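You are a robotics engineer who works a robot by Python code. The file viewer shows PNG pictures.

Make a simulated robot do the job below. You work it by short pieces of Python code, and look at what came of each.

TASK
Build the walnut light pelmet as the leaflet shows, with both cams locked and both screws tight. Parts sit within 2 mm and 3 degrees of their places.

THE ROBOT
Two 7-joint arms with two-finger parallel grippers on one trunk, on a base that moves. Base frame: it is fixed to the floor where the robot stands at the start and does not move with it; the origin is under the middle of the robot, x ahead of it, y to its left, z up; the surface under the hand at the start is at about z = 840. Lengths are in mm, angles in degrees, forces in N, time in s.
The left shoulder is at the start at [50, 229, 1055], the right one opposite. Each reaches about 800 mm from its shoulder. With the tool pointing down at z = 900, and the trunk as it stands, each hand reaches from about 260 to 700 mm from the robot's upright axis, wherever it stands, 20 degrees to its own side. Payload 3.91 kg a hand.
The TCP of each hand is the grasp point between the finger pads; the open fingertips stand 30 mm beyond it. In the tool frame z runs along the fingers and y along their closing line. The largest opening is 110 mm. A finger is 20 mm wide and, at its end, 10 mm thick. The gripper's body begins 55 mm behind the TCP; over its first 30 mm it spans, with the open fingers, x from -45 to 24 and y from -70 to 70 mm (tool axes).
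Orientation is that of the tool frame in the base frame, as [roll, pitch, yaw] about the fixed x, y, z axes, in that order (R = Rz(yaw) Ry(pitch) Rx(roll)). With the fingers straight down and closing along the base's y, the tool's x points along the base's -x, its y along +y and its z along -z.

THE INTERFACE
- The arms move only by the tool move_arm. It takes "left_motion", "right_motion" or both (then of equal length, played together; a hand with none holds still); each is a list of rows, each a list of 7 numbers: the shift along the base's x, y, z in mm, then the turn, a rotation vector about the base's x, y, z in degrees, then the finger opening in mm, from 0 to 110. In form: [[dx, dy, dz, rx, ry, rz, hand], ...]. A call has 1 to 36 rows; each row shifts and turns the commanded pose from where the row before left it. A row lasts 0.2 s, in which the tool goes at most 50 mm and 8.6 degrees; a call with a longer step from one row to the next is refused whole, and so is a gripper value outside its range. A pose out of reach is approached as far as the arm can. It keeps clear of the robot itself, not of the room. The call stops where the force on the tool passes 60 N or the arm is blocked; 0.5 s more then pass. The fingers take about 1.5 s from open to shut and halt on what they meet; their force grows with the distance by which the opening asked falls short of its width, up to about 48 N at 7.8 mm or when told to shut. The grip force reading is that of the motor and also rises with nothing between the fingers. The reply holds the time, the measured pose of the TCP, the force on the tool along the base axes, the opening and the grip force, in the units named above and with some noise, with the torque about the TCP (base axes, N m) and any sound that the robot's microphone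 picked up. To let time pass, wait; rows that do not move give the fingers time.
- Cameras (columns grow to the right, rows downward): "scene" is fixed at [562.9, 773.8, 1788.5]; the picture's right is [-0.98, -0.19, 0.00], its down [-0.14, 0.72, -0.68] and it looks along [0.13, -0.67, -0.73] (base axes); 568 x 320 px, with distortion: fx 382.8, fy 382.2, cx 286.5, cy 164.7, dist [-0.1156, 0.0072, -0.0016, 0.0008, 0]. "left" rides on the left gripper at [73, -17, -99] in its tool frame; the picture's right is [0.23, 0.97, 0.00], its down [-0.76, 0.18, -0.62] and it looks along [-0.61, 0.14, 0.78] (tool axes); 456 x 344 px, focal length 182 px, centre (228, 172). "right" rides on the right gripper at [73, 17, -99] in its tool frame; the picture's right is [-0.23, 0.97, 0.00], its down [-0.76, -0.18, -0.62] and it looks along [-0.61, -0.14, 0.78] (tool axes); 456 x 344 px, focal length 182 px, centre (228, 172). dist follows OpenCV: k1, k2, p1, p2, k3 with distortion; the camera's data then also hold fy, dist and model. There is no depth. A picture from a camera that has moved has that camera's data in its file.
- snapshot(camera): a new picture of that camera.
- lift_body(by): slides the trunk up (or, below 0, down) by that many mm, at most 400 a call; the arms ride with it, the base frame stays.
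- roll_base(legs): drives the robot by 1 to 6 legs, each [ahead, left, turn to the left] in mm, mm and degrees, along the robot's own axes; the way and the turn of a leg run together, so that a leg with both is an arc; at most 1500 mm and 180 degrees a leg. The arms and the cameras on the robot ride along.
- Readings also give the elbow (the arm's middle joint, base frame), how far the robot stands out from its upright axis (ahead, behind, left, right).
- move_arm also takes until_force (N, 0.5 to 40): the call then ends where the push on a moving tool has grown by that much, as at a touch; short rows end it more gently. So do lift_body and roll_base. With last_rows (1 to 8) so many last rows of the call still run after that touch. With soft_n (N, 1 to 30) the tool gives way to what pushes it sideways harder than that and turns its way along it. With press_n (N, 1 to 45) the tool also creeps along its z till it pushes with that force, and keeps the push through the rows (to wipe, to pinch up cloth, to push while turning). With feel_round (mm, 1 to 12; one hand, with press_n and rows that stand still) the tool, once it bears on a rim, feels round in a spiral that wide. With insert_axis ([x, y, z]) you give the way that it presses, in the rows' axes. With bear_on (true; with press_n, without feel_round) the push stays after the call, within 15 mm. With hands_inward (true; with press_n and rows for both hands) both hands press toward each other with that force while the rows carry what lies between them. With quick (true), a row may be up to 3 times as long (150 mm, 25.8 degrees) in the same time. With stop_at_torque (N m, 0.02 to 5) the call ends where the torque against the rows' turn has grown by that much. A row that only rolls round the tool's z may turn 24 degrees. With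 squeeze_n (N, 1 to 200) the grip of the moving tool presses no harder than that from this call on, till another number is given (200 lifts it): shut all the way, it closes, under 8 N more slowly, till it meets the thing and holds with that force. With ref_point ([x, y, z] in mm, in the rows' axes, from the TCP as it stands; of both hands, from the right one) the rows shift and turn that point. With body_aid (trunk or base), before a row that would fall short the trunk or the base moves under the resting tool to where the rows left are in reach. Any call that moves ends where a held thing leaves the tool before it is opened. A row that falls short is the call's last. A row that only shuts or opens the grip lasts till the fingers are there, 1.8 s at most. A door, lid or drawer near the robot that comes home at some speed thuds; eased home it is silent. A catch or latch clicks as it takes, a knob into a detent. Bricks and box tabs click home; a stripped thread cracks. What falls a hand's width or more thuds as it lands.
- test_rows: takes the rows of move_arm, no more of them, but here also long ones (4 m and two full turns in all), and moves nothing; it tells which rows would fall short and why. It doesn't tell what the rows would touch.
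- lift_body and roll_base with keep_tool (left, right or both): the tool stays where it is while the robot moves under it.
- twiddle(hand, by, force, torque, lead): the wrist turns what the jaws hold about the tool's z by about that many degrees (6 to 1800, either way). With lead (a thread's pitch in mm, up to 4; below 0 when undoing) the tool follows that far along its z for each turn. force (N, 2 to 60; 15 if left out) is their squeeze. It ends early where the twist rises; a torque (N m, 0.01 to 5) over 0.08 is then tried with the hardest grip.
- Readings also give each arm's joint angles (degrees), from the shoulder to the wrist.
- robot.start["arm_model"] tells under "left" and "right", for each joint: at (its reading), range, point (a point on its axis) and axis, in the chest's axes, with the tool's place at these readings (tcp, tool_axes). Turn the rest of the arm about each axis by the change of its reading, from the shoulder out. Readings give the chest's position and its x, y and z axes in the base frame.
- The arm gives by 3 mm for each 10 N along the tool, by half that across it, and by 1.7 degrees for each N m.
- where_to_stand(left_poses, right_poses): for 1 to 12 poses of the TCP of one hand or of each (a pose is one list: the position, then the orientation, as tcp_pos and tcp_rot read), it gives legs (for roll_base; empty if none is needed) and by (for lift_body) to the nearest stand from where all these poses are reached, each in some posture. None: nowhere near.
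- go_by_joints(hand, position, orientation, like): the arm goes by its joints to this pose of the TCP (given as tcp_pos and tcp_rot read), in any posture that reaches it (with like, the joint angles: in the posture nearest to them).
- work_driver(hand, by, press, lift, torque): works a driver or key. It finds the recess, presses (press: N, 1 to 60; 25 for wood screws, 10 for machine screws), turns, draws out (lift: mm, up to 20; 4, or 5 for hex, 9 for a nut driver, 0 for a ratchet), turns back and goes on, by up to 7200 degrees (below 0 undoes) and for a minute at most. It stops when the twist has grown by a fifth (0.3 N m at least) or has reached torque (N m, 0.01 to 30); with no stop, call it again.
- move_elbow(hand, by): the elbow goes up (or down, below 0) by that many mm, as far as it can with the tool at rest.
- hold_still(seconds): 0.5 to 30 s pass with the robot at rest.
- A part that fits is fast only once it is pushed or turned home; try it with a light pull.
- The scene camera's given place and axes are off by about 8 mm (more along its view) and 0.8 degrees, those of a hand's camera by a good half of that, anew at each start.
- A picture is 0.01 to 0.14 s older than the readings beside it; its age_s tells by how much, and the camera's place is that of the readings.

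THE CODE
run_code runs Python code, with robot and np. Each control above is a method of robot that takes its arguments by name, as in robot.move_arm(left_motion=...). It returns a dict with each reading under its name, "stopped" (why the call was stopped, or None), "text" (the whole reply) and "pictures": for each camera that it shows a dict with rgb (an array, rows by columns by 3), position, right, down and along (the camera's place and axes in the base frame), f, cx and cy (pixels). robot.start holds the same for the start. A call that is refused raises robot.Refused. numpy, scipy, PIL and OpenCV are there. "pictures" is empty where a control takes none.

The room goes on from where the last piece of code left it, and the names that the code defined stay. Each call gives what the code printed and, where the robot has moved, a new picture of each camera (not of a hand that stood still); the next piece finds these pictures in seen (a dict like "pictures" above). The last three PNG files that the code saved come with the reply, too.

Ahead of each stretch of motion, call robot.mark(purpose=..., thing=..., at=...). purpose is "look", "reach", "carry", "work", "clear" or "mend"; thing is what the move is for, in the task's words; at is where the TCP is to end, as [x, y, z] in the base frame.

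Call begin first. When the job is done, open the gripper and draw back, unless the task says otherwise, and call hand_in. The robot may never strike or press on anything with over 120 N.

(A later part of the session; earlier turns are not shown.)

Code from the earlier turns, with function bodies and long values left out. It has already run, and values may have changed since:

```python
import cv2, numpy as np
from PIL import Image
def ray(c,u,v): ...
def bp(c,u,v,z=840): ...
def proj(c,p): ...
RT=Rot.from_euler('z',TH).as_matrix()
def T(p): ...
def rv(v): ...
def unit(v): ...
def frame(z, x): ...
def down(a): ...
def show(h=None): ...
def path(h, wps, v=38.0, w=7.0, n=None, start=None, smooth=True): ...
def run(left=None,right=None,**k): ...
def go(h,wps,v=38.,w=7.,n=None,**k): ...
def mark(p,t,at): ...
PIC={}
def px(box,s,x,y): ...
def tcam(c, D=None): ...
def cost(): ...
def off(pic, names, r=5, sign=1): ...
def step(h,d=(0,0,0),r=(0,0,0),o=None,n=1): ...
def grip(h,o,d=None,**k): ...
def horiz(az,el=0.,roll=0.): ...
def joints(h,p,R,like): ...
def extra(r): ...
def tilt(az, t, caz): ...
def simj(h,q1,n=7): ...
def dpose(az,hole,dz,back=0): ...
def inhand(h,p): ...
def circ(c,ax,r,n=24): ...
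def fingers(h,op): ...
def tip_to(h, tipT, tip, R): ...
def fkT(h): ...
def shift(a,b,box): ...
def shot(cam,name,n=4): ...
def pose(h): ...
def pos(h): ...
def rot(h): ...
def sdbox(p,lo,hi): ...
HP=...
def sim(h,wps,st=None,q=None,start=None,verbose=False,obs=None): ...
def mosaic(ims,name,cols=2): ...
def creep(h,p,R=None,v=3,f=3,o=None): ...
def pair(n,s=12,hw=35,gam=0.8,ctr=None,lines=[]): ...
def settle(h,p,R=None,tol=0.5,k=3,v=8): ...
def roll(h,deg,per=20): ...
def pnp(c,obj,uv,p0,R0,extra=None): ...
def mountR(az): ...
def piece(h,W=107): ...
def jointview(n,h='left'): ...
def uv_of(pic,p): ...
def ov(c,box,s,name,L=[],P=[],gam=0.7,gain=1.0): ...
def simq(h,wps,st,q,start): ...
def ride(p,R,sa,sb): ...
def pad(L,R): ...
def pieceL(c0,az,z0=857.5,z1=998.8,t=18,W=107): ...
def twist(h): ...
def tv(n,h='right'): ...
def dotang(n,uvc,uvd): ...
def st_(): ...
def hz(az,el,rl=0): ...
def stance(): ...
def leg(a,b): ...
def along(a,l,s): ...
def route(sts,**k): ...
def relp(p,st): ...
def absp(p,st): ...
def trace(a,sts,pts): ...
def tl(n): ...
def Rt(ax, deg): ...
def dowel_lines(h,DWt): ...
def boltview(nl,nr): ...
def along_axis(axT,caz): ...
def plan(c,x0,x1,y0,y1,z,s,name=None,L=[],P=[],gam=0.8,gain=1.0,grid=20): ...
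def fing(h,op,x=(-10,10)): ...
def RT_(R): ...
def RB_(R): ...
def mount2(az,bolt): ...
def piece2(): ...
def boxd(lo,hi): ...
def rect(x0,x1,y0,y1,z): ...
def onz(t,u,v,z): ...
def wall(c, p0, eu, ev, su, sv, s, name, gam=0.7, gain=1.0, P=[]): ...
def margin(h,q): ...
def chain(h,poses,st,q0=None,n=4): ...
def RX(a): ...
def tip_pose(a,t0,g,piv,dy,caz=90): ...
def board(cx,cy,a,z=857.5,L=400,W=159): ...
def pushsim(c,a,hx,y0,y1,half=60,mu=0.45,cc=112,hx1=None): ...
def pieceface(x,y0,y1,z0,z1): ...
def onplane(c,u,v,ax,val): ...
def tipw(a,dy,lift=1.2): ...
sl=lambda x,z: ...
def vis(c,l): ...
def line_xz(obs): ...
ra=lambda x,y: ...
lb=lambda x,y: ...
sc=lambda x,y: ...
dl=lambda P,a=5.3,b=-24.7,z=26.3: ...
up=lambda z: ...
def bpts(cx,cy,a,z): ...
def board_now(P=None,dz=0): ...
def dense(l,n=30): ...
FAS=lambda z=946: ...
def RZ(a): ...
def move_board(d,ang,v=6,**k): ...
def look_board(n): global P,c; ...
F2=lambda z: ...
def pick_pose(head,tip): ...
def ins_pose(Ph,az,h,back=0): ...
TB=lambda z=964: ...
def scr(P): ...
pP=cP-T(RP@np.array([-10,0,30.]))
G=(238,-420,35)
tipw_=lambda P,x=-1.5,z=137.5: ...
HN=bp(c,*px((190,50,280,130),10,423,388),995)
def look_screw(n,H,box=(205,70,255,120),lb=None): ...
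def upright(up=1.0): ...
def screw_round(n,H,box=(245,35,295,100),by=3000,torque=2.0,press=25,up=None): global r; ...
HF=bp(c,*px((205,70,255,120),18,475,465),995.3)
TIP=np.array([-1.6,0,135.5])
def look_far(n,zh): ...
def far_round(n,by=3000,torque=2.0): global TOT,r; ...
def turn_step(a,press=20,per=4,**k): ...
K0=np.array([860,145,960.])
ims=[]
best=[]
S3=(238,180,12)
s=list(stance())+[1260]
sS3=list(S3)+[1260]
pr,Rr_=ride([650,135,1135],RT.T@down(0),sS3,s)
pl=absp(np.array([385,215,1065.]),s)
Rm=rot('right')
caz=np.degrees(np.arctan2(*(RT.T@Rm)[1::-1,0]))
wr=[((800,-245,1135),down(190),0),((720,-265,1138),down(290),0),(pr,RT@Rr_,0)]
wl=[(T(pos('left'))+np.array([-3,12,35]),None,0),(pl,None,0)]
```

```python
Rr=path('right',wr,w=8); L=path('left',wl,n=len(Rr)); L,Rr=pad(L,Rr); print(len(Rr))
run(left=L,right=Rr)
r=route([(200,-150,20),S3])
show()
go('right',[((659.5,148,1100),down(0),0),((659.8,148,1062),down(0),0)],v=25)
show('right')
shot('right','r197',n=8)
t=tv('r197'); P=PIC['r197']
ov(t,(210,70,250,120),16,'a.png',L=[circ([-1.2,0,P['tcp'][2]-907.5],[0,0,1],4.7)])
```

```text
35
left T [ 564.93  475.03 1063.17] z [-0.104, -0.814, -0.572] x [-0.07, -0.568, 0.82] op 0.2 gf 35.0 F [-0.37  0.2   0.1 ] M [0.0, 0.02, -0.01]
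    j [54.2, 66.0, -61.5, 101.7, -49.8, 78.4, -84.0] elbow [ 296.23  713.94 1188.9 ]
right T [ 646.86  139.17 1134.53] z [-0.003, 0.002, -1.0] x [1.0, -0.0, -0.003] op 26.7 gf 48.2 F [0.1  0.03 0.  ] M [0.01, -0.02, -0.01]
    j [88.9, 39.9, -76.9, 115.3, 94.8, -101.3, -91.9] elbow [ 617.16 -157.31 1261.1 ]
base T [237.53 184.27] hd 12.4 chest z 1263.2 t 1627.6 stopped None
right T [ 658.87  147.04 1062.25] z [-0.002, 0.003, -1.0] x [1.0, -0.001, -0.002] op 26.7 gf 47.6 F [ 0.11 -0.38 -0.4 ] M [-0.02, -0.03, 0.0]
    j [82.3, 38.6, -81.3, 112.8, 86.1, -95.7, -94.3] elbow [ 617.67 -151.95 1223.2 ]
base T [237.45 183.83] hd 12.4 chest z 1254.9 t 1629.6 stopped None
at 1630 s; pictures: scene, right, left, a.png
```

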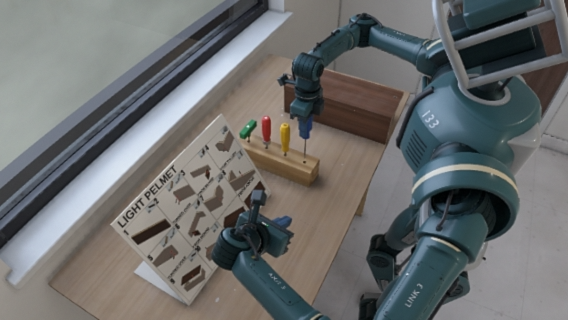

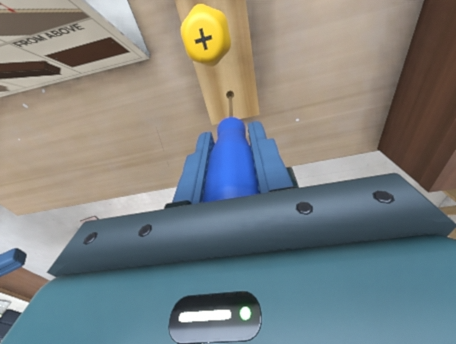

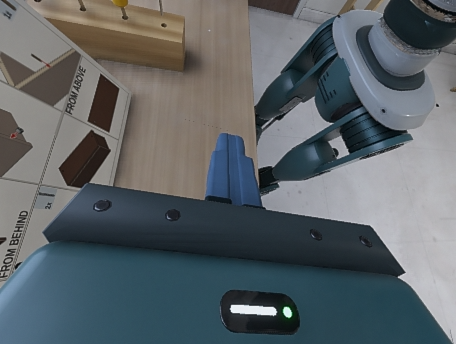

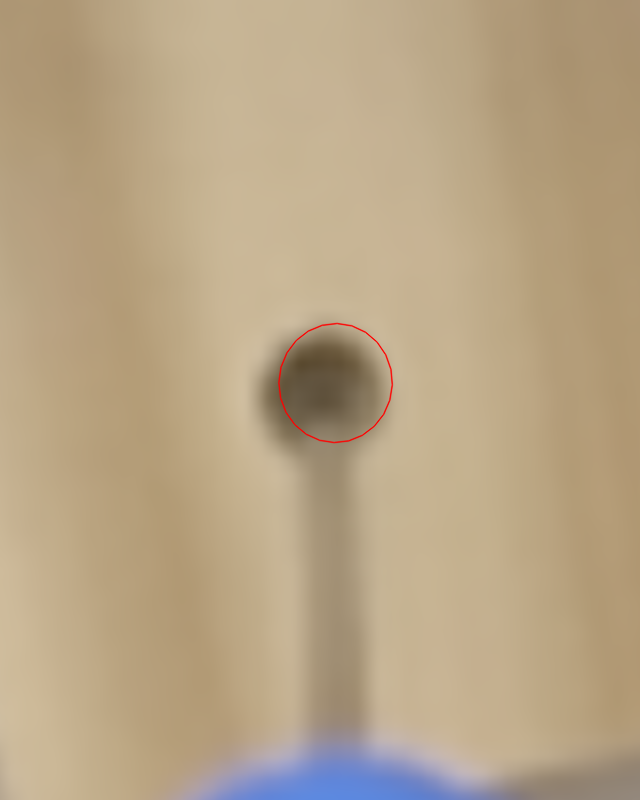

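```python
import inspect
show('right'); show('left'); print(stance())
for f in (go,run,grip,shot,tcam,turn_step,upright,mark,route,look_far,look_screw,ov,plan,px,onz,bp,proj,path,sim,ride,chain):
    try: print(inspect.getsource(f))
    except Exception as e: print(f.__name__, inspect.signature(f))
```

```text
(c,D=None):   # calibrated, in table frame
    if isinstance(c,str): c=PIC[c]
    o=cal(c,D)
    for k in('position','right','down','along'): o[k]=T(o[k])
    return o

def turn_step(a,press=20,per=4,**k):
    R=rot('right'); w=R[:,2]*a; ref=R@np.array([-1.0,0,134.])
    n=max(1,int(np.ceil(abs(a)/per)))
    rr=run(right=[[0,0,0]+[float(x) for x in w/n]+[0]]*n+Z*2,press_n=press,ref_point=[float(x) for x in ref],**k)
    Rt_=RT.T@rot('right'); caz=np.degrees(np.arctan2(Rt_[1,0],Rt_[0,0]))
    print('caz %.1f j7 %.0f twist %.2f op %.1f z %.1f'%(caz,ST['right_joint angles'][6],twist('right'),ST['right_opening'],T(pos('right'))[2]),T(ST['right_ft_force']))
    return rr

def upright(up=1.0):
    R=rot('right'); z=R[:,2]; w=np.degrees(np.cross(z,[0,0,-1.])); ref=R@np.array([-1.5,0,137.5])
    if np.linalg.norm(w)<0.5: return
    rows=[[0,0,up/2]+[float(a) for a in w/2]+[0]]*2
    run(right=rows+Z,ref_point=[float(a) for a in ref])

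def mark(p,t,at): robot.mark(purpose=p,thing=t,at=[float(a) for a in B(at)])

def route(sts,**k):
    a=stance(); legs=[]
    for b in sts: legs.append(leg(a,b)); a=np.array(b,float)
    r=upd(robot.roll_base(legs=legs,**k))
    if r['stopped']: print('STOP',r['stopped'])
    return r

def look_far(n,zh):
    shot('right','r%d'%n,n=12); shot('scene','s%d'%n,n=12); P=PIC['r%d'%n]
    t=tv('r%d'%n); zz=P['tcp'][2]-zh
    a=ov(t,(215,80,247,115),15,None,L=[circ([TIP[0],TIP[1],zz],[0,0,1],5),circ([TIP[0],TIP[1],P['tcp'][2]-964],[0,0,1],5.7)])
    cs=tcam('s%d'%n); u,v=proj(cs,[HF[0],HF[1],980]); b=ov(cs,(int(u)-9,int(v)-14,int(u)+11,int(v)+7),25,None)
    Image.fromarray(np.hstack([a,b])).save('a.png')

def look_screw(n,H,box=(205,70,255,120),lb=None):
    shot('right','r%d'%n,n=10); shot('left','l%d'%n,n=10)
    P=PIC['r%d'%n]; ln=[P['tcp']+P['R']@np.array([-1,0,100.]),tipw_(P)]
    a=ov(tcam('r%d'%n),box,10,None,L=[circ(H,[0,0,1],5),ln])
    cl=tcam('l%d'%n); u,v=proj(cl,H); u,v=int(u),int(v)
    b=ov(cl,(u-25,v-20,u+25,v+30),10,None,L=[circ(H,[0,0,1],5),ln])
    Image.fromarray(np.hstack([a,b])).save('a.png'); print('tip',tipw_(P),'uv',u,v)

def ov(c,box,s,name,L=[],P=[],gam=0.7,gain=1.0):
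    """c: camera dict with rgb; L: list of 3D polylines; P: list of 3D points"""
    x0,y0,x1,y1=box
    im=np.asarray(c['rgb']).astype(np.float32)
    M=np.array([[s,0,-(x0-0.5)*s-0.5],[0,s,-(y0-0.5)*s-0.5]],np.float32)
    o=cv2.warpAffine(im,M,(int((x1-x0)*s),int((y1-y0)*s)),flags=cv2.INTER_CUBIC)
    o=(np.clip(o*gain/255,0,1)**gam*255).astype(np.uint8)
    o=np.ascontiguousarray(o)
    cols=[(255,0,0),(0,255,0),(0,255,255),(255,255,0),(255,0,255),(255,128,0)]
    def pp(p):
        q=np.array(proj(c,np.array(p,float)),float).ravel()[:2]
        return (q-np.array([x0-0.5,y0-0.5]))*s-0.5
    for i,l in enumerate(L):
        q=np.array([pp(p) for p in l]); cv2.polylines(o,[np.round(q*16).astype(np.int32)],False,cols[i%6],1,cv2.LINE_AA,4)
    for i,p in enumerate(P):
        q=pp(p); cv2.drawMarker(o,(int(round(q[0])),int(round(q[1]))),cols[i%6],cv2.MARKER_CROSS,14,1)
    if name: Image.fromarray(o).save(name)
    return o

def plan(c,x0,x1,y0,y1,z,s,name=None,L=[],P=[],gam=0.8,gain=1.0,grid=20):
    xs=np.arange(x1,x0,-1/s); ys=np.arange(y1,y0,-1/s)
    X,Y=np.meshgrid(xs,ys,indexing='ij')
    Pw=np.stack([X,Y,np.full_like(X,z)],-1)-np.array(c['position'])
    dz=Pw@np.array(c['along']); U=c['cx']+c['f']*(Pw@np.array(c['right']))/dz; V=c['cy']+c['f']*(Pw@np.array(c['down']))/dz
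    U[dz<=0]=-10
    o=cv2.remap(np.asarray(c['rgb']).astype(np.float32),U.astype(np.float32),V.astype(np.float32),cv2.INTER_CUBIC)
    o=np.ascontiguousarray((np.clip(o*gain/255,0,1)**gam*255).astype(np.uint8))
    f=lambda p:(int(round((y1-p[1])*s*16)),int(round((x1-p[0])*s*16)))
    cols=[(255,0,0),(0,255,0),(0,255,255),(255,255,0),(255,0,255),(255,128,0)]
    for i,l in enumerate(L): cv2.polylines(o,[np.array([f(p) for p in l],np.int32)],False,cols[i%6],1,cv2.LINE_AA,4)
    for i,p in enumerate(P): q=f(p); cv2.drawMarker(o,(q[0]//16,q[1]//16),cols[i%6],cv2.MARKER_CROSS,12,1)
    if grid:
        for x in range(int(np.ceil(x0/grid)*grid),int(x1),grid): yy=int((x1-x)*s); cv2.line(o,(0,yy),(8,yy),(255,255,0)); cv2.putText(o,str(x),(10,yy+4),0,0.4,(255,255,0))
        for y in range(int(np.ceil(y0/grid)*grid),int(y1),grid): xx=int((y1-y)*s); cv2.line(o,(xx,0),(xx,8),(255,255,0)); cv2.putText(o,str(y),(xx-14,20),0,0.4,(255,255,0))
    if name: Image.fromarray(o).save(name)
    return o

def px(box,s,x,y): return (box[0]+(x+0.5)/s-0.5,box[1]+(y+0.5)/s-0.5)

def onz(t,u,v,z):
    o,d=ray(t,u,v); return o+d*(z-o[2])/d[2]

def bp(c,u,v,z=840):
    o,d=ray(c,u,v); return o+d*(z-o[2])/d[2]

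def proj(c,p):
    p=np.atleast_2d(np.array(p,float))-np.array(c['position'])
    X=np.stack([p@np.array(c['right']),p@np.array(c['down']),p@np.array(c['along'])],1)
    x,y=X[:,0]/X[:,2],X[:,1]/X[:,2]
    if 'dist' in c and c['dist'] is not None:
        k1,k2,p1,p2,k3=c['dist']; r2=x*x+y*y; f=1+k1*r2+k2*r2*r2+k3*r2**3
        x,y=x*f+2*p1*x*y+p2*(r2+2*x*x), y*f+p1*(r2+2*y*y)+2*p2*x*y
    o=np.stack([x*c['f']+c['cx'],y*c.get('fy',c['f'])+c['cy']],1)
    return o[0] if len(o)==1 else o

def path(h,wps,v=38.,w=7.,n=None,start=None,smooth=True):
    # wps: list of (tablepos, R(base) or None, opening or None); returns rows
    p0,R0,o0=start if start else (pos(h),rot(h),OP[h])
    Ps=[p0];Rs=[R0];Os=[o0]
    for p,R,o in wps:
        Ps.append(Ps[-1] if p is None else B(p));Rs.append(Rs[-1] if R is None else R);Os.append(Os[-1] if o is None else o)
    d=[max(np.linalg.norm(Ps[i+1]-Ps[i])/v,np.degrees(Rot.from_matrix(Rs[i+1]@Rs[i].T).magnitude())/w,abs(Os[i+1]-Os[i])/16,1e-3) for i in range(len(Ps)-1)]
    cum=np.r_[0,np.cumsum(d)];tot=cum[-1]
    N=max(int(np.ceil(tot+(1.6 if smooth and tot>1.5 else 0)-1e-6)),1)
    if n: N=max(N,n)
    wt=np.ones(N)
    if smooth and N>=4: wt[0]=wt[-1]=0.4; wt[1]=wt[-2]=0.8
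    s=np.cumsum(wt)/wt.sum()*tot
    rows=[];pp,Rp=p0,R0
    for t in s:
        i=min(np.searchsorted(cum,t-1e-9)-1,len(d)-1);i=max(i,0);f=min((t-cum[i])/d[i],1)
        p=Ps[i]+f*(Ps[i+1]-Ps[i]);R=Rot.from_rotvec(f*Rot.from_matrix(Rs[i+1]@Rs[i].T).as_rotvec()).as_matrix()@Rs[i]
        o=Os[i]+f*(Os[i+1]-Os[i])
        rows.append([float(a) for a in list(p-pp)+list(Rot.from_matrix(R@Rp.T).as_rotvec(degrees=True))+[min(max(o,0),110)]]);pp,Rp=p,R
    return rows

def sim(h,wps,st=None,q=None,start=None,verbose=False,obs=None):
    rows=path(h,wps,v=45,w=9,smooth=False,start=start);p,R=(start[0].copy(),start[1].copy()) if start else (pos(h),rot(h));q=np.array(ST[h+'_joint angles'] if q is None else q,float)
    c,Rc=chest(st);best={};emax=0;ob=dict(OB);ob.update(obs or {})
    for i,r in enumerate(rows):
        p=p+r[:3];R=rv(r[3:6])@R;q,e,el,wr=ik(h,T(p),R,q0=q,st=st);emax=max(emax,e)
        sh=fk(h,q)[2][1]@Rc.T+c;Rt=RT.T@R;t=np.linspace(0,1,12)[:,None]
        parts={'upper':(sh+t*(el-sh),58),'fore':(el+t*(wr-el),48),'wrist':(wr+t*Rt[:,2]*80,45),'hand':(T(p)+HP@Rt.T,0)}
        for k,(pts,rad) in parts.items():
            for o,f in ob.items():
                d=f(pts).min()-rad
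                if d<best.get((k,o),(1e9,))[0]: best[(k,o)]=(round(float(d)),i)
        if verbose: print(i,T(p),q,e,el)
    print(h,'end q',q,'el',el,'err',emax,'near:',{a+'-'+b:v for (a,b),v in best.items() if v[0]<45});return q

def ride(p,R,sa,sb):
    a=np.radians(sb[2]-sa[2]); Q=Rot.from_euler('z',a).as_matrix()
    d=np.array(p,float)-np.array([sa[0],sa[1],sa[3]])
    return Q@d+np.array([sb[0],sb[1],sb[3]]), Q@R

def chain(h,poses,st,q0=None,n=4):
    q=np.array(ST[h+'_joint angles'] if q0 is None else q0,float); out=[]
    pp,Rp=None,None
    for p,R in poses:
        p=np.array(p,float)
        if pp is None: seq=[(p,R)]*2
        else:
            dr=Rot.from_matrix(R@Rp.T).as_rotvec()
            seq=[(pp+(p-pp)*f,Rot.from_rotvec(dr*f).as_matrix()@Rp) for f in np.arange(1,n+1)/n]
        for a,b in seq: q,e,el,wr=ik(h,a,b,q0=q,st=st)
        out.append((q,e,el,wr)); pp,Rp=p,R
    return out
at 1630 s; pictures: none, as the robot has not moved
```

```python
show('right'); show('left'); print(stance())
```

```text
right T [ 658.87  147.04 1062.25] z [-0.002, 0.003, -1.0] x [1.0, -0.001, -0.002] op 26.7 gf 47.6 F [ 0.11 -0.38 -0.4 ] M [-0.02, -0.03, 0.0]
    j [82.3, 38.6, -81.3, 112.8, 86.1, -95.7, -94.3] elbow [ 617.67 -151.95 1223.2 ]
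base T [237.45 183.83] hd 12.4 chest z 1254.9 t 1629.6 stopped None
left T [ 565.26  472.4  1064.86] z [-0.104, -0.813, -0.572] x [-0.071, -0.568, 0.82] op 0.2 gf 34.8 F [-0.27 -0.5  -0.4 ] M [-0.03, 0.01, 0.03]
    j [55.2, 66.3, -61.3, 102.2, -49.3, 78.9, -83.0] elbow [ 297.84  713.78 1182.9 ]
base T [237.45 183.83] hd 12.4 chest z 1254.9 t 1629.6 stopped None
[237.45 183.83  12.4 ]
at 1630 s; pictures: none, as the robot has not moved
```

```python
mark('carry','blue hex driver back into its block',(658.1,147.9,980))
R0=down(0)
r=go('right',[((658.1,147.9,1050),R0,0)],v=12)
r=go('right',[((658.1,147.9,980),R0,0)],v=8,until_force=5)
show('right')
shot('right','r198',n=6); shot('scene','s198',n=6)
Image.fromarray(np.clip(PIC['r198']['rgb'],0,255).astype(np.uint8)).resize((1140,860),Image.BICUBIC).save('a.png')
```

```text
right T [657.06 147.56 980.48] z [0.006, 0.002, -1.0] x [1.0, -0.0, 0.006] op 26.7 gf 47.8 F [ 1.24 -0.68  3.2 ] M [-0.06, -0.13, 0.0]
    j [74.2, 38.5, -86.0, 111.7, 76.2, -88.8, -94.9] elbow [ 608.57 -150.75 1179.  ]
base T [237.45 183.83] hd 12.4 chest z 1250.0 t 1633.8 stopped None
at 1634 s; pictures: scene, right, a.png
```

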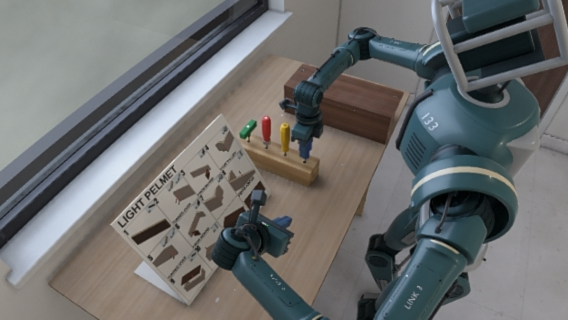

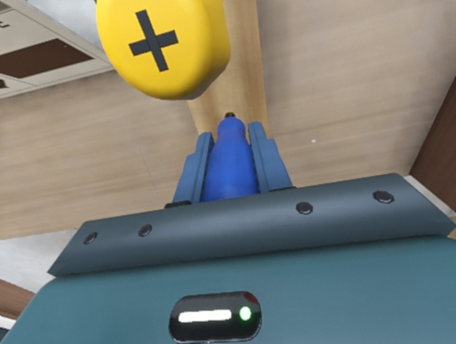

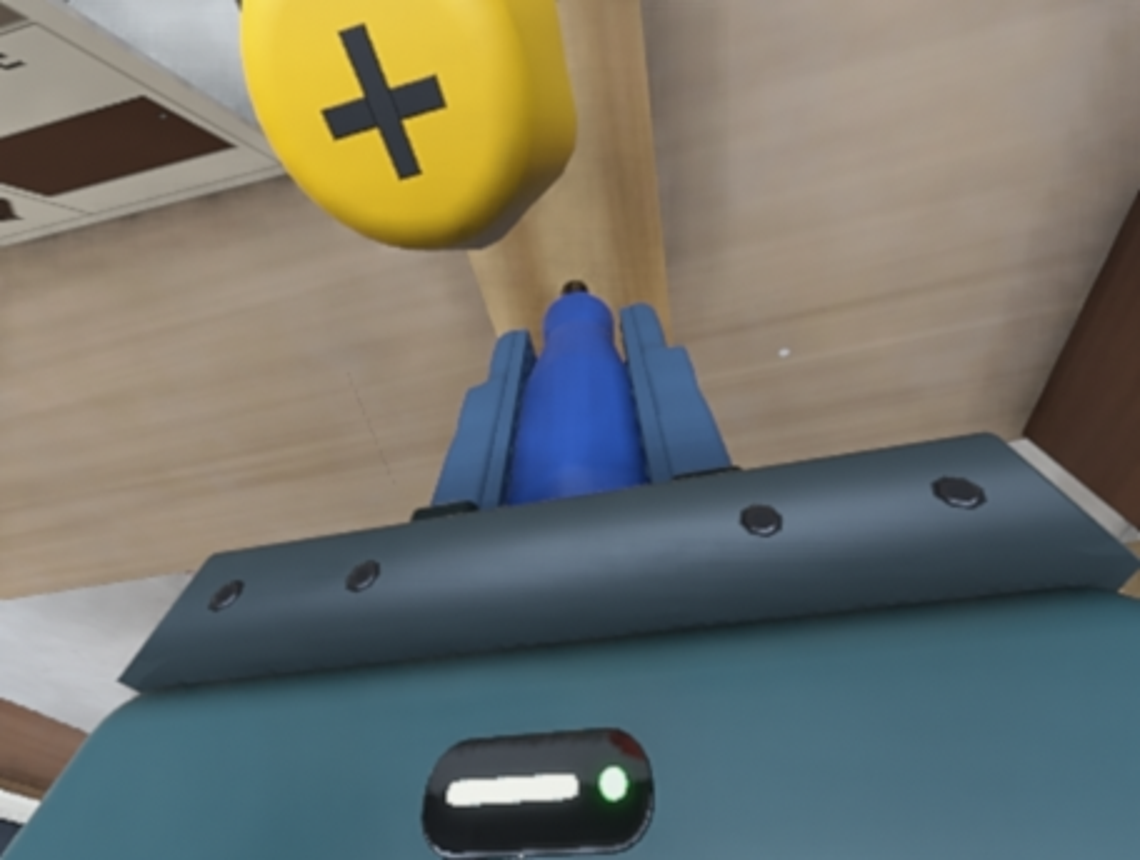

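```python
p=T(pos('right'))
rows=path('right',[((p[0],p[1],1080),R0,47),((700,147,1090),R0,60),((850,146.5,1085),R0,102)],start=(pos('right'),rot('right'),47))
print(robot.test_rows(right_motion=rows)['text'][:600])
q=sim('right',[((p[0],p[1],1080),R0,47),((700,147,1090),R0,60),((858,146.5,1085),R0,102),((858,146.5,965),R0,102)])
```

```text
every row is in reach
right end q [  77.55   20.89  -84.26   55.11   79.75  -84.39 -133.45] el [ 638.62  -56.6  1188.01] err 0 near: {'wrist-drivers': (16, 10), 'hand-drivers': (2, 10), 'hand-leaflet': (38, 10)}
at 1634 s; pictures: scene
```

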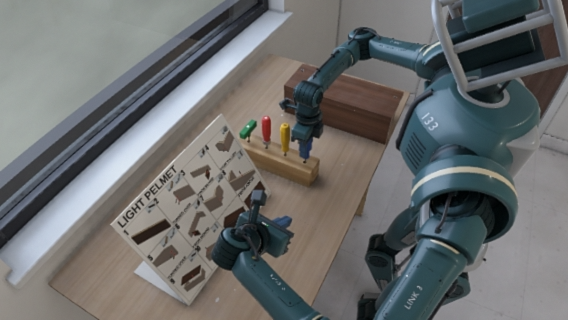

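```python
mark('clear','blue hex driver',(p[0],p[1],1080))
grip('right',47)
mark('reach','green T hex key',(850,146.5,1085))
r=go('right',[((p[0],p[1],1075),R0,47),((690,147,1090),R0,60),((850,146.5,1085),R0,102)],v=30)
show('right')
shot('right','r199',n=10); shot('scene','s199',n=10)
Image.fromarray(np.clip(PIC['r199']['rgb'],0,255).astype(np.uint8)).resize((1368,1032),Image.BICUBIC).save('a.png')
```

```text
right T [ 849.97  147.13 1081.96] z [-0.005, -0.001, -1.0] x [1.0, 0.001, -0.005] op 102.2 gf 0.1 F [-0.4  -0.43 -0.4 ] M [-0.03, -0.02, 0.04]
    j [88.8, 22.2, -80.0, 59.6, 84.4, -98.1, -131.0] elbow [ 642.16  -60.39 1233.6 ]
base T [237.45 183.83] hd 12.4 chest z 1236.2 t 1637.8 stopped None
at 1638 s; pictures: scene, right, a.png
```

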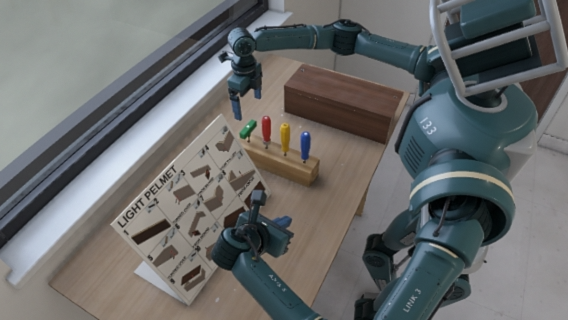

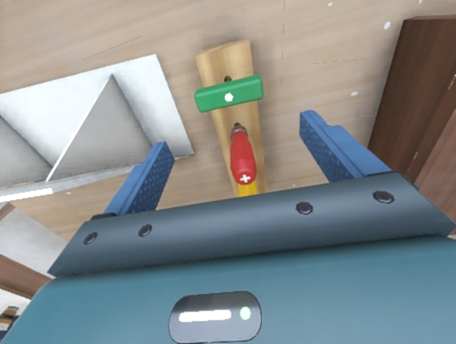

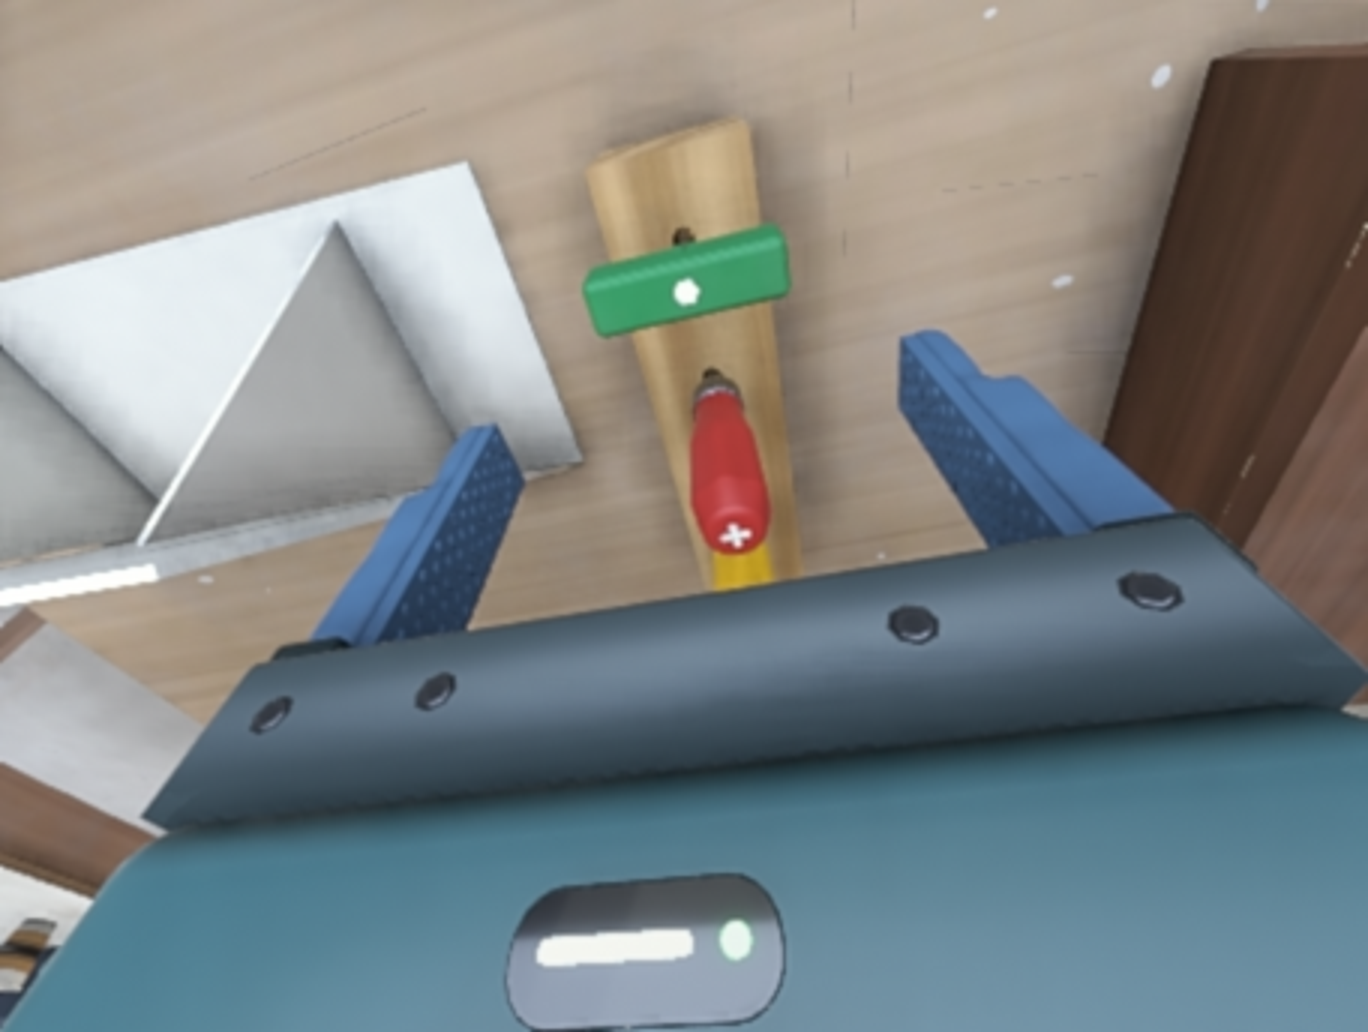

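```python
c=tcam('r199'); box=(185,60,275,200); s=8
ov(c,box,s,'a.png')
print(c['position'])
plan(c,770,900,95,200,975,8,'b.png',grid=10)
cs=tcam('s199'); ov(cs,(230,105,300,160),14,'c.png')
```

```text
[ 918.59  134.01 1179.69]
at 1638 s; pictures: a.png, b.png, c.png
```

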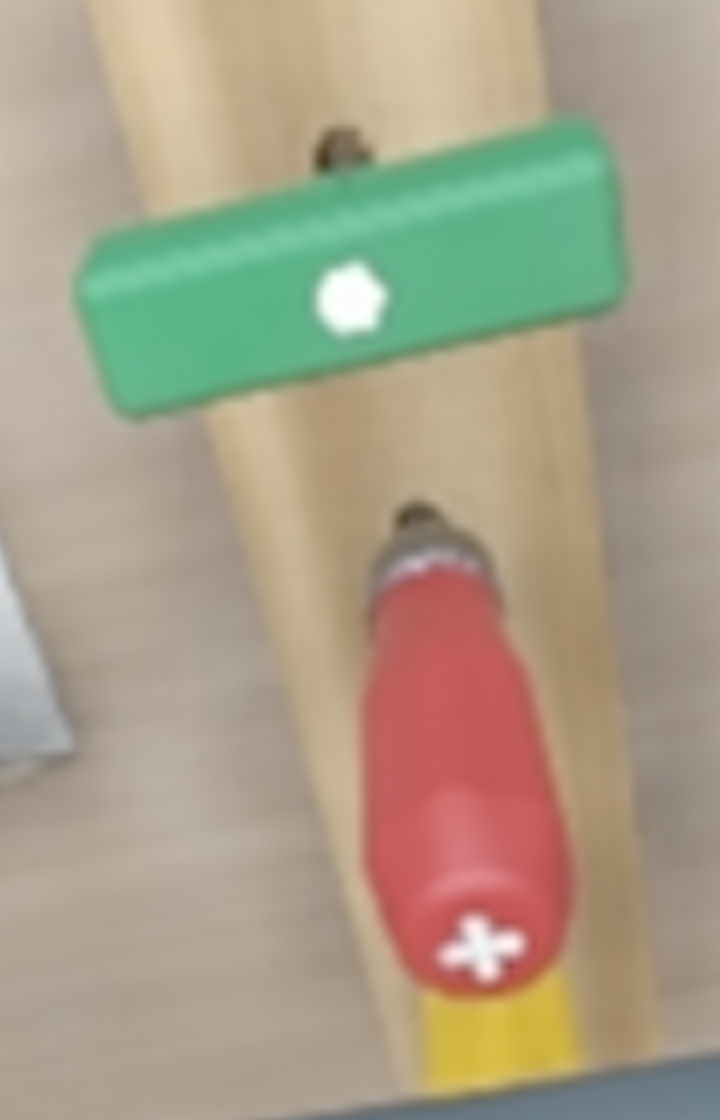

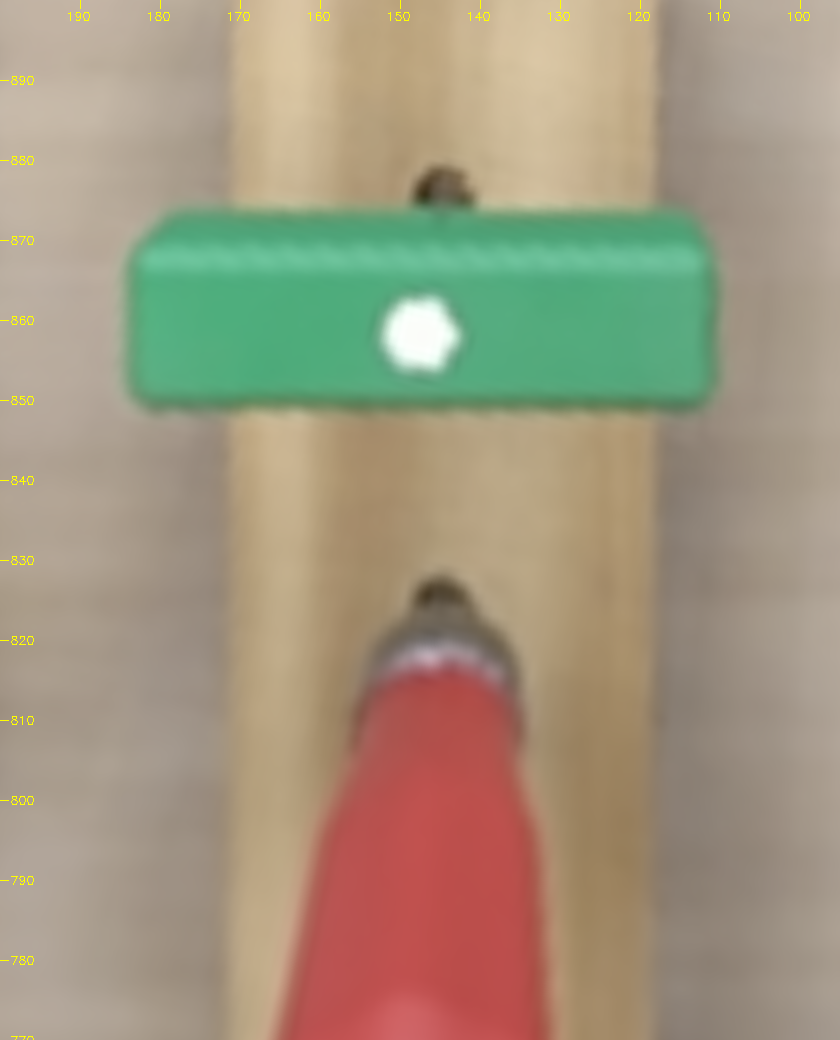

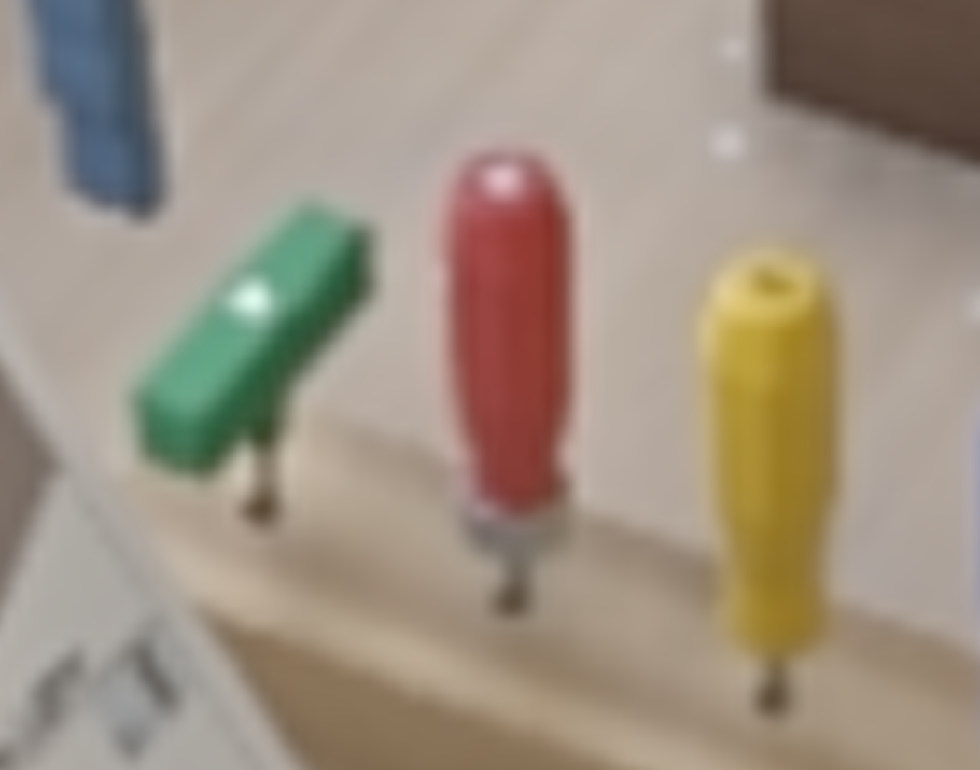

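```python
def tri2(rays):
    A=np.zeros((3,3));b=np.zeros(3)
    for o,d in rays:
        d=d/np.linalg.norm(d);M=np.eye(3)-np.outer(d,d);A+=M;b+=M@o
    x=np.linalg.solve(A,b);return x,[float(np.linalg.norm(np.cross(x-o,d/np.linalg.norm(d)))) for o,d in rays]
bs=(230,105,300,160)
for nm,a,b in [('mark',(351,298),(251,299)),('hole',(344,158),(261,510)),('redtop',(482,947),(502,178)),('redhole',(422,530),(511,597))]:
    print(nm,tri2([ray(c,*px(box,8,*a)),ray(cs,*px(bs,14,*b))]))
print(bp(c,*px(box,8,344,158),907.5), bp(c,*px(box,8,351,298),975), bp(c,*px(box,8,482,947),1037))
print(HP.min(0),HP.max(0)); print(np.unique(HP[HP[:,0]<-30].round(),axis=0))
```

```text
mark (array([859.03, 147.35, 976.75]), [0.11960950660880422, 0.11960950660902825])
hole (array([862.18, 148.  , 909.96]), [0.4495158617335514, 0.4495158617335226])
redtop (array([ 792.03,  144.87, 1035.63]), [0.15882894361079503, 0.1588289436107848])
redhole (array([794.22, 148.2 , 911.73]), [0.6869730449095082, 0.686973044909441])
[861.32 147.83 907.5 ] [858.42 147.39 975.  ] [ 793.38  144.87 1037.  ]
[ -46.  -66. -125.] [ 98.  66. -55.]
[[ -46.  -20. -115.]
 [ -46.  -20.  -60.]
 [ -46.   20. -115.]
 [ -46.   20.  -60.]]
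at 1638 s; pictures: none, as the robot has not moved
```

```python
RK=frame(unit([0.017,0,-1]),[1,0,0.017])
mark('reach','green T hex key',(859.2,147.4,970))
r=go('right',[((859.2,147.4,1045),RK,92),((859.2,147.4,1012),RK,90)],v=25)
r=go('right',[((859.4,147.4,970),RK,90)],v=10,until_force=6)
show('right')
shot('right','r200',n=10); shot('scene','s200',n=10)
c=tcam('r200'); ov(c,(130,60,330,210),6,'a.png',P=[T(pos('right')),[859,147.4,976.5]])
ov(tcam('s200'),(225,85,300,160),12,'b.png')
```

```text
right T [859.3  146.53 968.79] z [0.017, -0.003, -1.0] x [1.0, 0.002, 0.017] op 89.8 gf 0.1 F [ 0.45  0.24 -0.7 ] M [0.0, 0.0, -0.02]
    j [78.3, 20.9, -83.0, 55.9, 78.6, -85.6, -133.1] elbow [ 637.76  -56.37 1181.1 ]
base T [237.45 183.83] hd 12.4 chest z 1241.0 t 1641.7 stopped None
at 1642 s; pictures: scene, right, a.png, b.png
```

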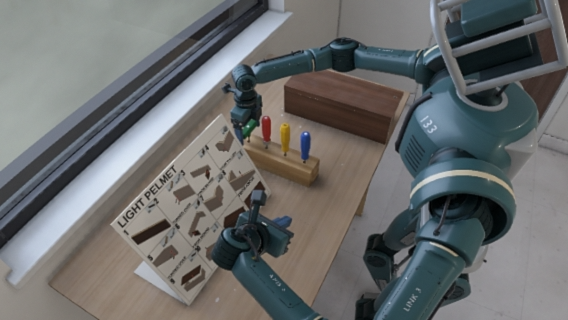

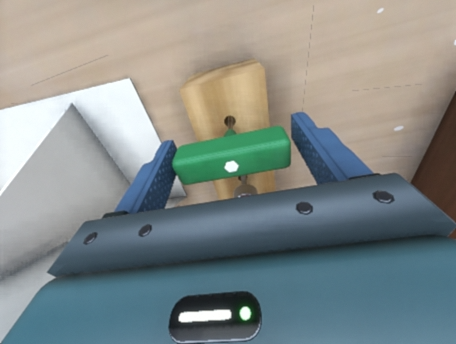

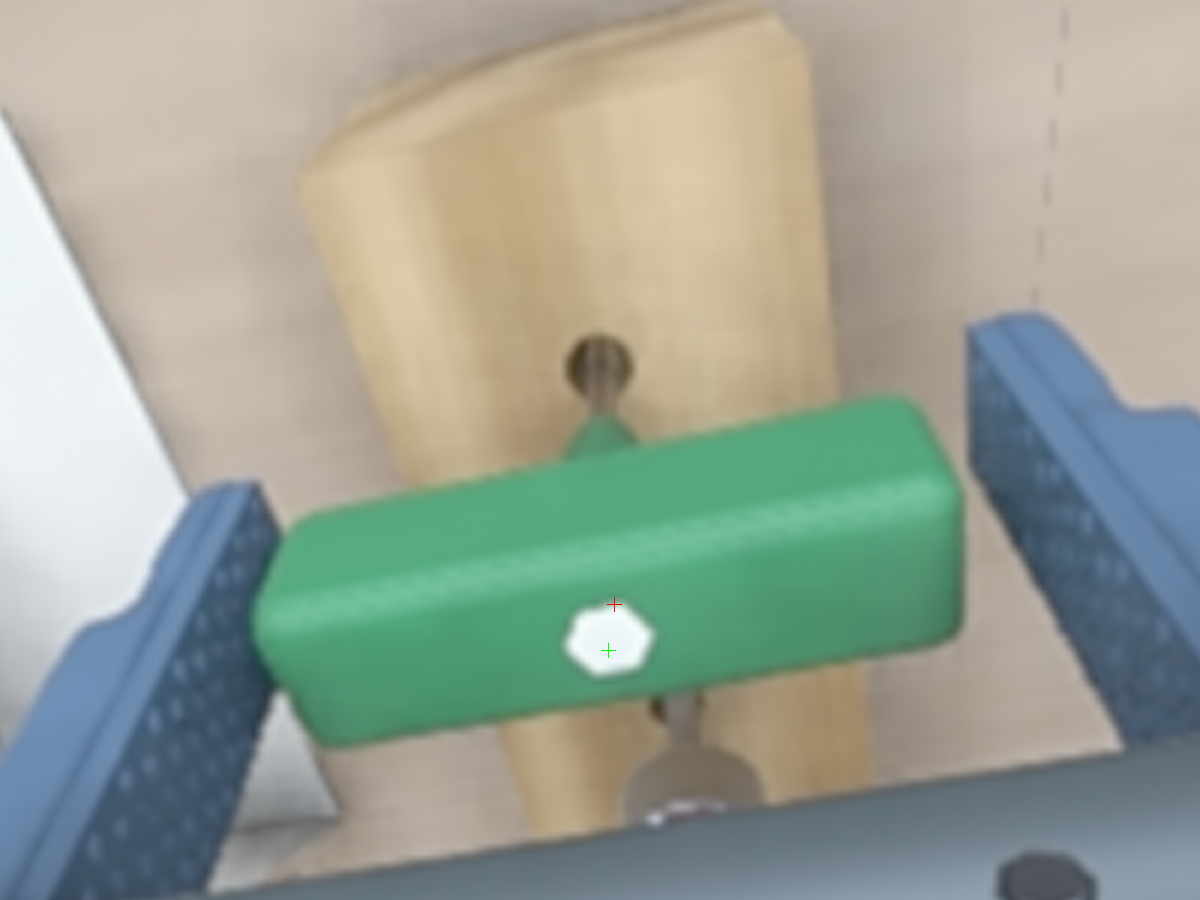

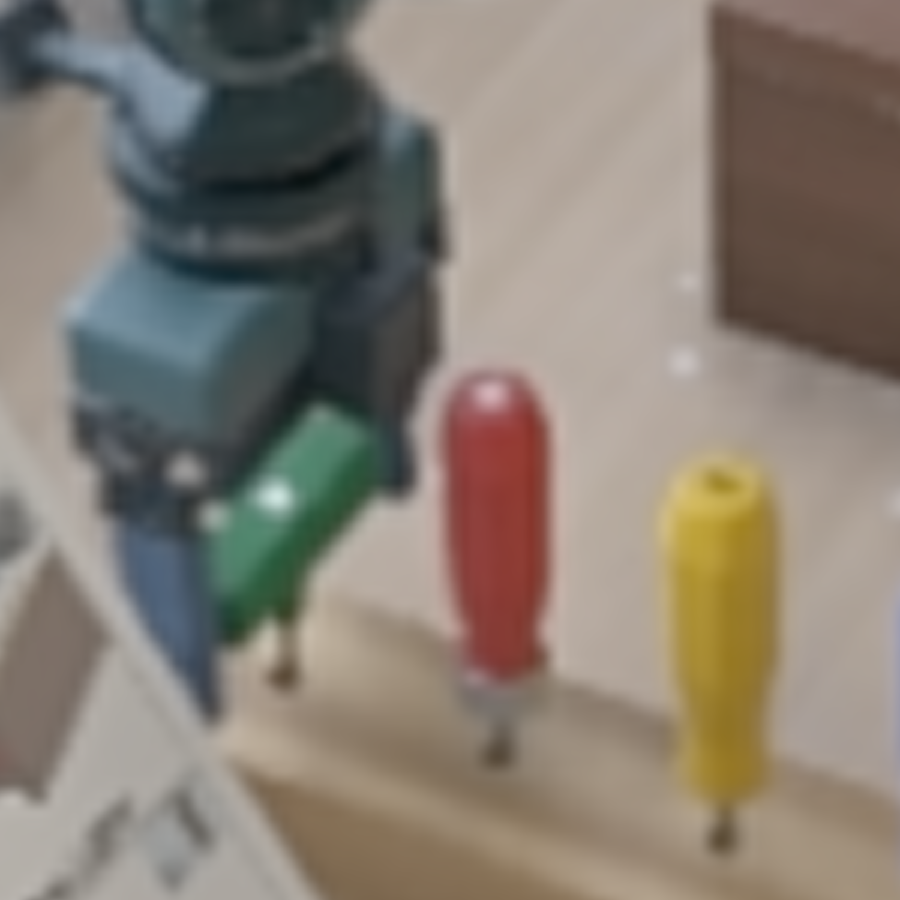

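```python
c0=tcam('r199'); b2=(130,60,330,210)
print(tri2([ray(c0,*px(box,8,351,298)),ray(c,*px(b2,6,610,640))]))
print(tri2([ray(cs,*px(bs,14,251,299)),ray(c,*px(b2,6,610,640))]))
print(tri2([ray(c0,*px(box,8,344,158)),ray(c,*px(b2,6,600,367))]), bp(c,*px(b2,6,600,367),907.5))
t=tv('r200')
for z in(-8,-7,-6,-5): print(z,onz(t,*px(b2,6,610,640),z))
print('hole in tool',onz(t,*px(b2,6,600,367),PIC['r200']['tcp'][2]-907.5))
```

```text
(array([857.93, 147.43, 973.36]), [0.06787485798633817, 0.06787485798635247])
(array([859.67, 146.88, 975.97]), [0.14269965848259009, 0.1426996584828848])
(array([860.84, 147.77, 905.36]), [0.17291588096084948, 0.17291588096088029]) [861.66 147.41 907.5 ]
-8 [ 1.23 -0.3  -8.  ]
-7 [ 0.49 -0.46 -7.  ]
-6 [-0.26 -0.61 -6.  ]
-5 [-1.   -0.76 -5.  ]
hole in tool [ 1.3  -1.05 61.29]
at 1642 s; pictures: none, as the robot has not moved
```

```python
grip('right',0,squeeze_n=200)
show('right')
shot('right','r201',n=6)
p=T(pos('right')); zk=(RT.T@rot('right'))[:,2]
mark('carry','green T hex key',(p[0],p[1],1050))
r=go('right',[(p+np.array([0,0,30.]),None,0)],v=10,until_force=8)
show('right')
r=go('right',[(p+np.array([1,0,82.]),None,0)],v=16)
show('right')
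shot('right','r202',n=12); shot('scene','s202',n=12)
ov(tcam('r202'),(170,40,300,200),6,'a.png')
ov(tcam('s202'),(220,70,300,160),11,'b.png')
```

```text
right T [859.29 146.53 968.7 ] z [0.017, -0.003, -1.0] x [1.0, 0.002, 0.017] op 75.4 gf 47.9 F [ 0.84 -0.38  0.2 ] M [0.0, -0.01, 0.01]
    j [78.3, 20.9, -83.0, 55.9, 78.6, -85.6, -133.1] elbow [ 637.76  -56.37 1181.1 ]
base T [237.45 183.83] hd 12.4 chest z 1241.0 t 1643.0 stopped None
right T [858.41 146.33 999.64] z [0.02, -0.0, -1.0] x [1.0, 0.001, 0.02] op 75.4 gf 48.0 F [ 0.85  0.66 -0.8 ] M [-0.0, -0.14, -0.01]
    j [80.7, 22.1, -81.7, 58.5, 79.2, -88.8, -132.1] elbow [ 639.55  -65.01 1193.9 ]
base T [237.45 183.83] hd 12.4 chest z 1241.0 t 1645.5 stopped None
right T [ 860.67  146.32 1048.99] z [0.018, -0.001, -1.0] x [1.0, 0.0, 0.018] op 75.4 gf 47.8 F [-0.5   0.27 -0.7 ] M [-0.03, 0.0, 0.01]
    j [85.5, 21.8, -79.3, 58.2, 80.9, -94.8, -132.3] elbow [ 637.71  -62.63 1211.1 ]
base T [237.45 183.83] hd 12.4 chest z 1234.4 t 1646.8 stopped None
at 1647 s; pictures: scene, right, a.png, b.png
```

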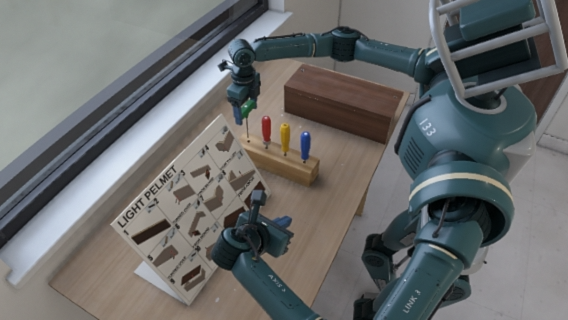

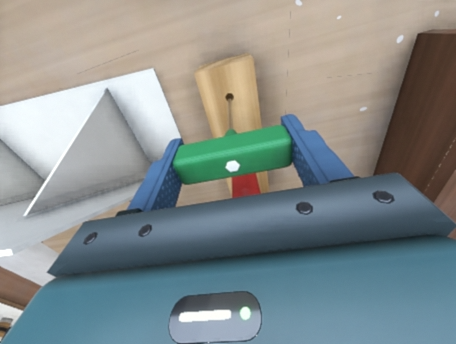

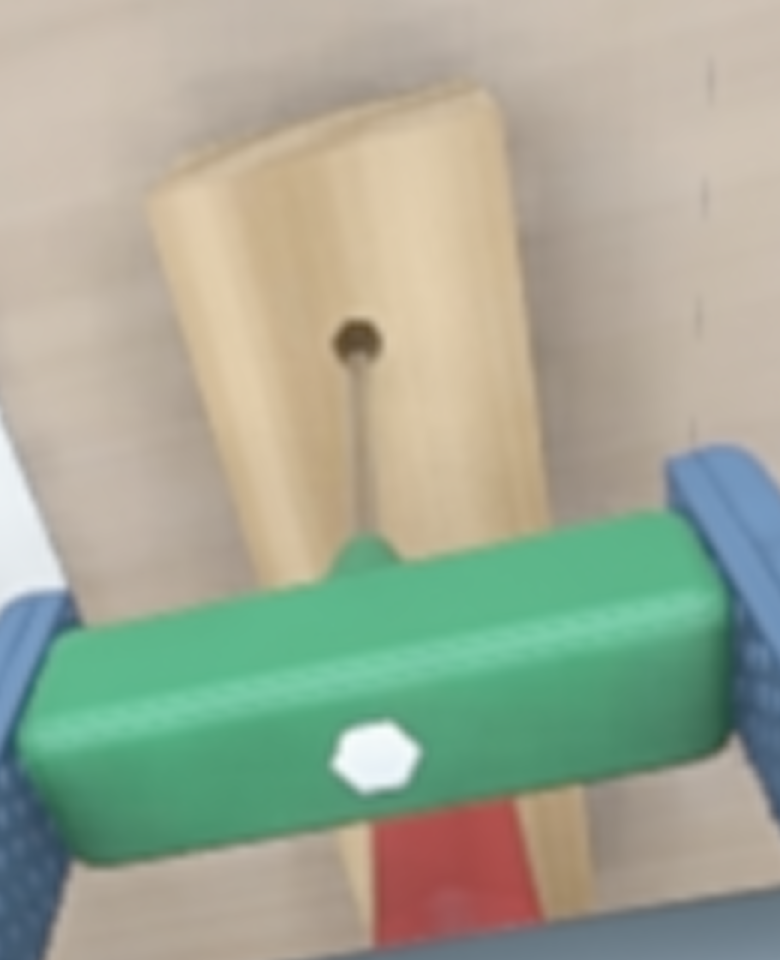

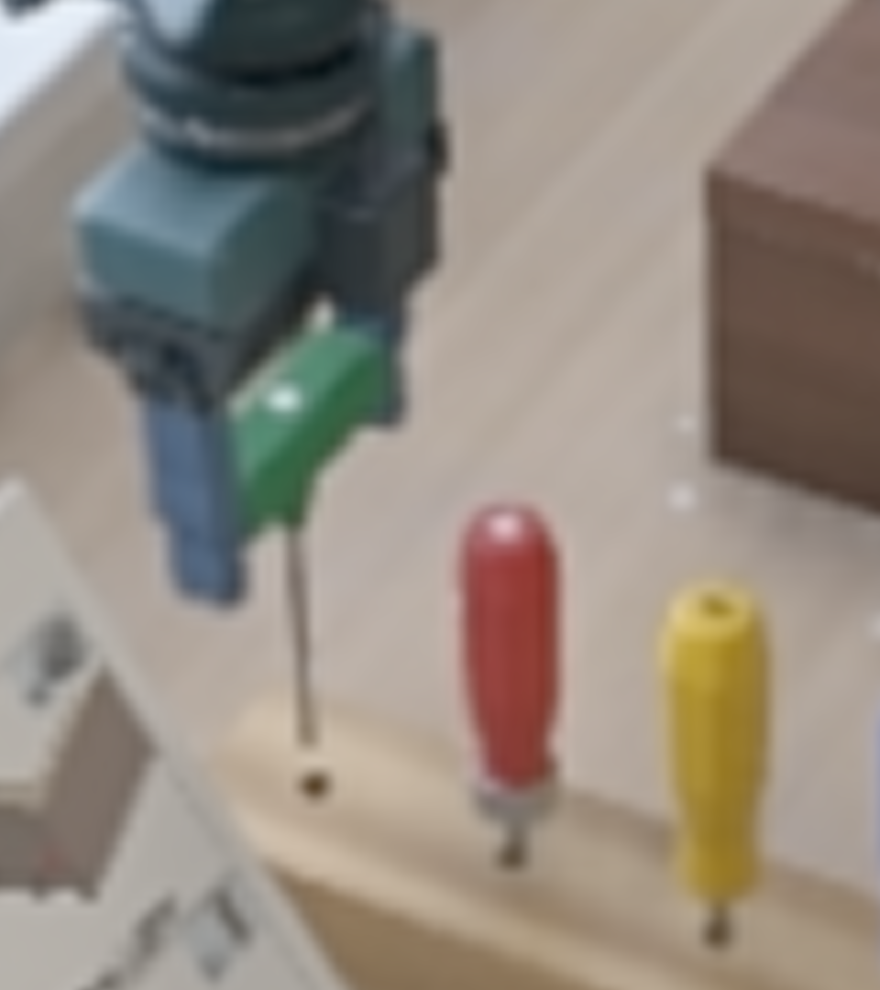

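```python
c=tcam('r202'); cs=tcam('s202'); P=PIC['r202']
ov(c,(219,88,241,112),30,'a.png'); ov(cs,(240,128,256,146),40,'b.png')
b3=(170,40,300,200); b4=(220,70,300,160)
x,e=tri2([ray(c,*px(b3,6,358,356)),ray(cs,*px(b4,11,307,745))]); print(x,e,P['R'].T@(x-P['tcp']))
x,e=tri2([ray(c,*px(b3,6,357,342)),ray(cs,*px(b4,11,315,785))]); print('hole',x,e,bp(c,*px(b3,6,357,342),907.5))
x,e=tri2([ray(c,*px(b3,6,376,757)),ray(cs,*px(b4,11,284,399))]); print('mark',x,e,P['R'].T@(x-P['tcp']))
print(TIP, HN, HF, G, pP)
```

```text
[864.39 147.35 924.99] [0.021392358437342385, 0.021392358437263254] [  1.53  -1.12 124.04]
hole [862.85 147.88 909.62] [0.06886060829867077, 0.06886060829878073] [862.33 148.06 907.5 ]
mark [ 860.39  145.75 1055.44] [0.5932454532029322, 0.5932454532026841] [-0.17  0.57 -6.46]
[ -1.6   0.  135.5] [ 490.65 -229.75  995.  ] [ 847.56 -227.62  995.3 ] (238, -420, 35) [ 487.12 -118.8   989.4 ]
at 1647 s; pictures: a.png, b.png
```

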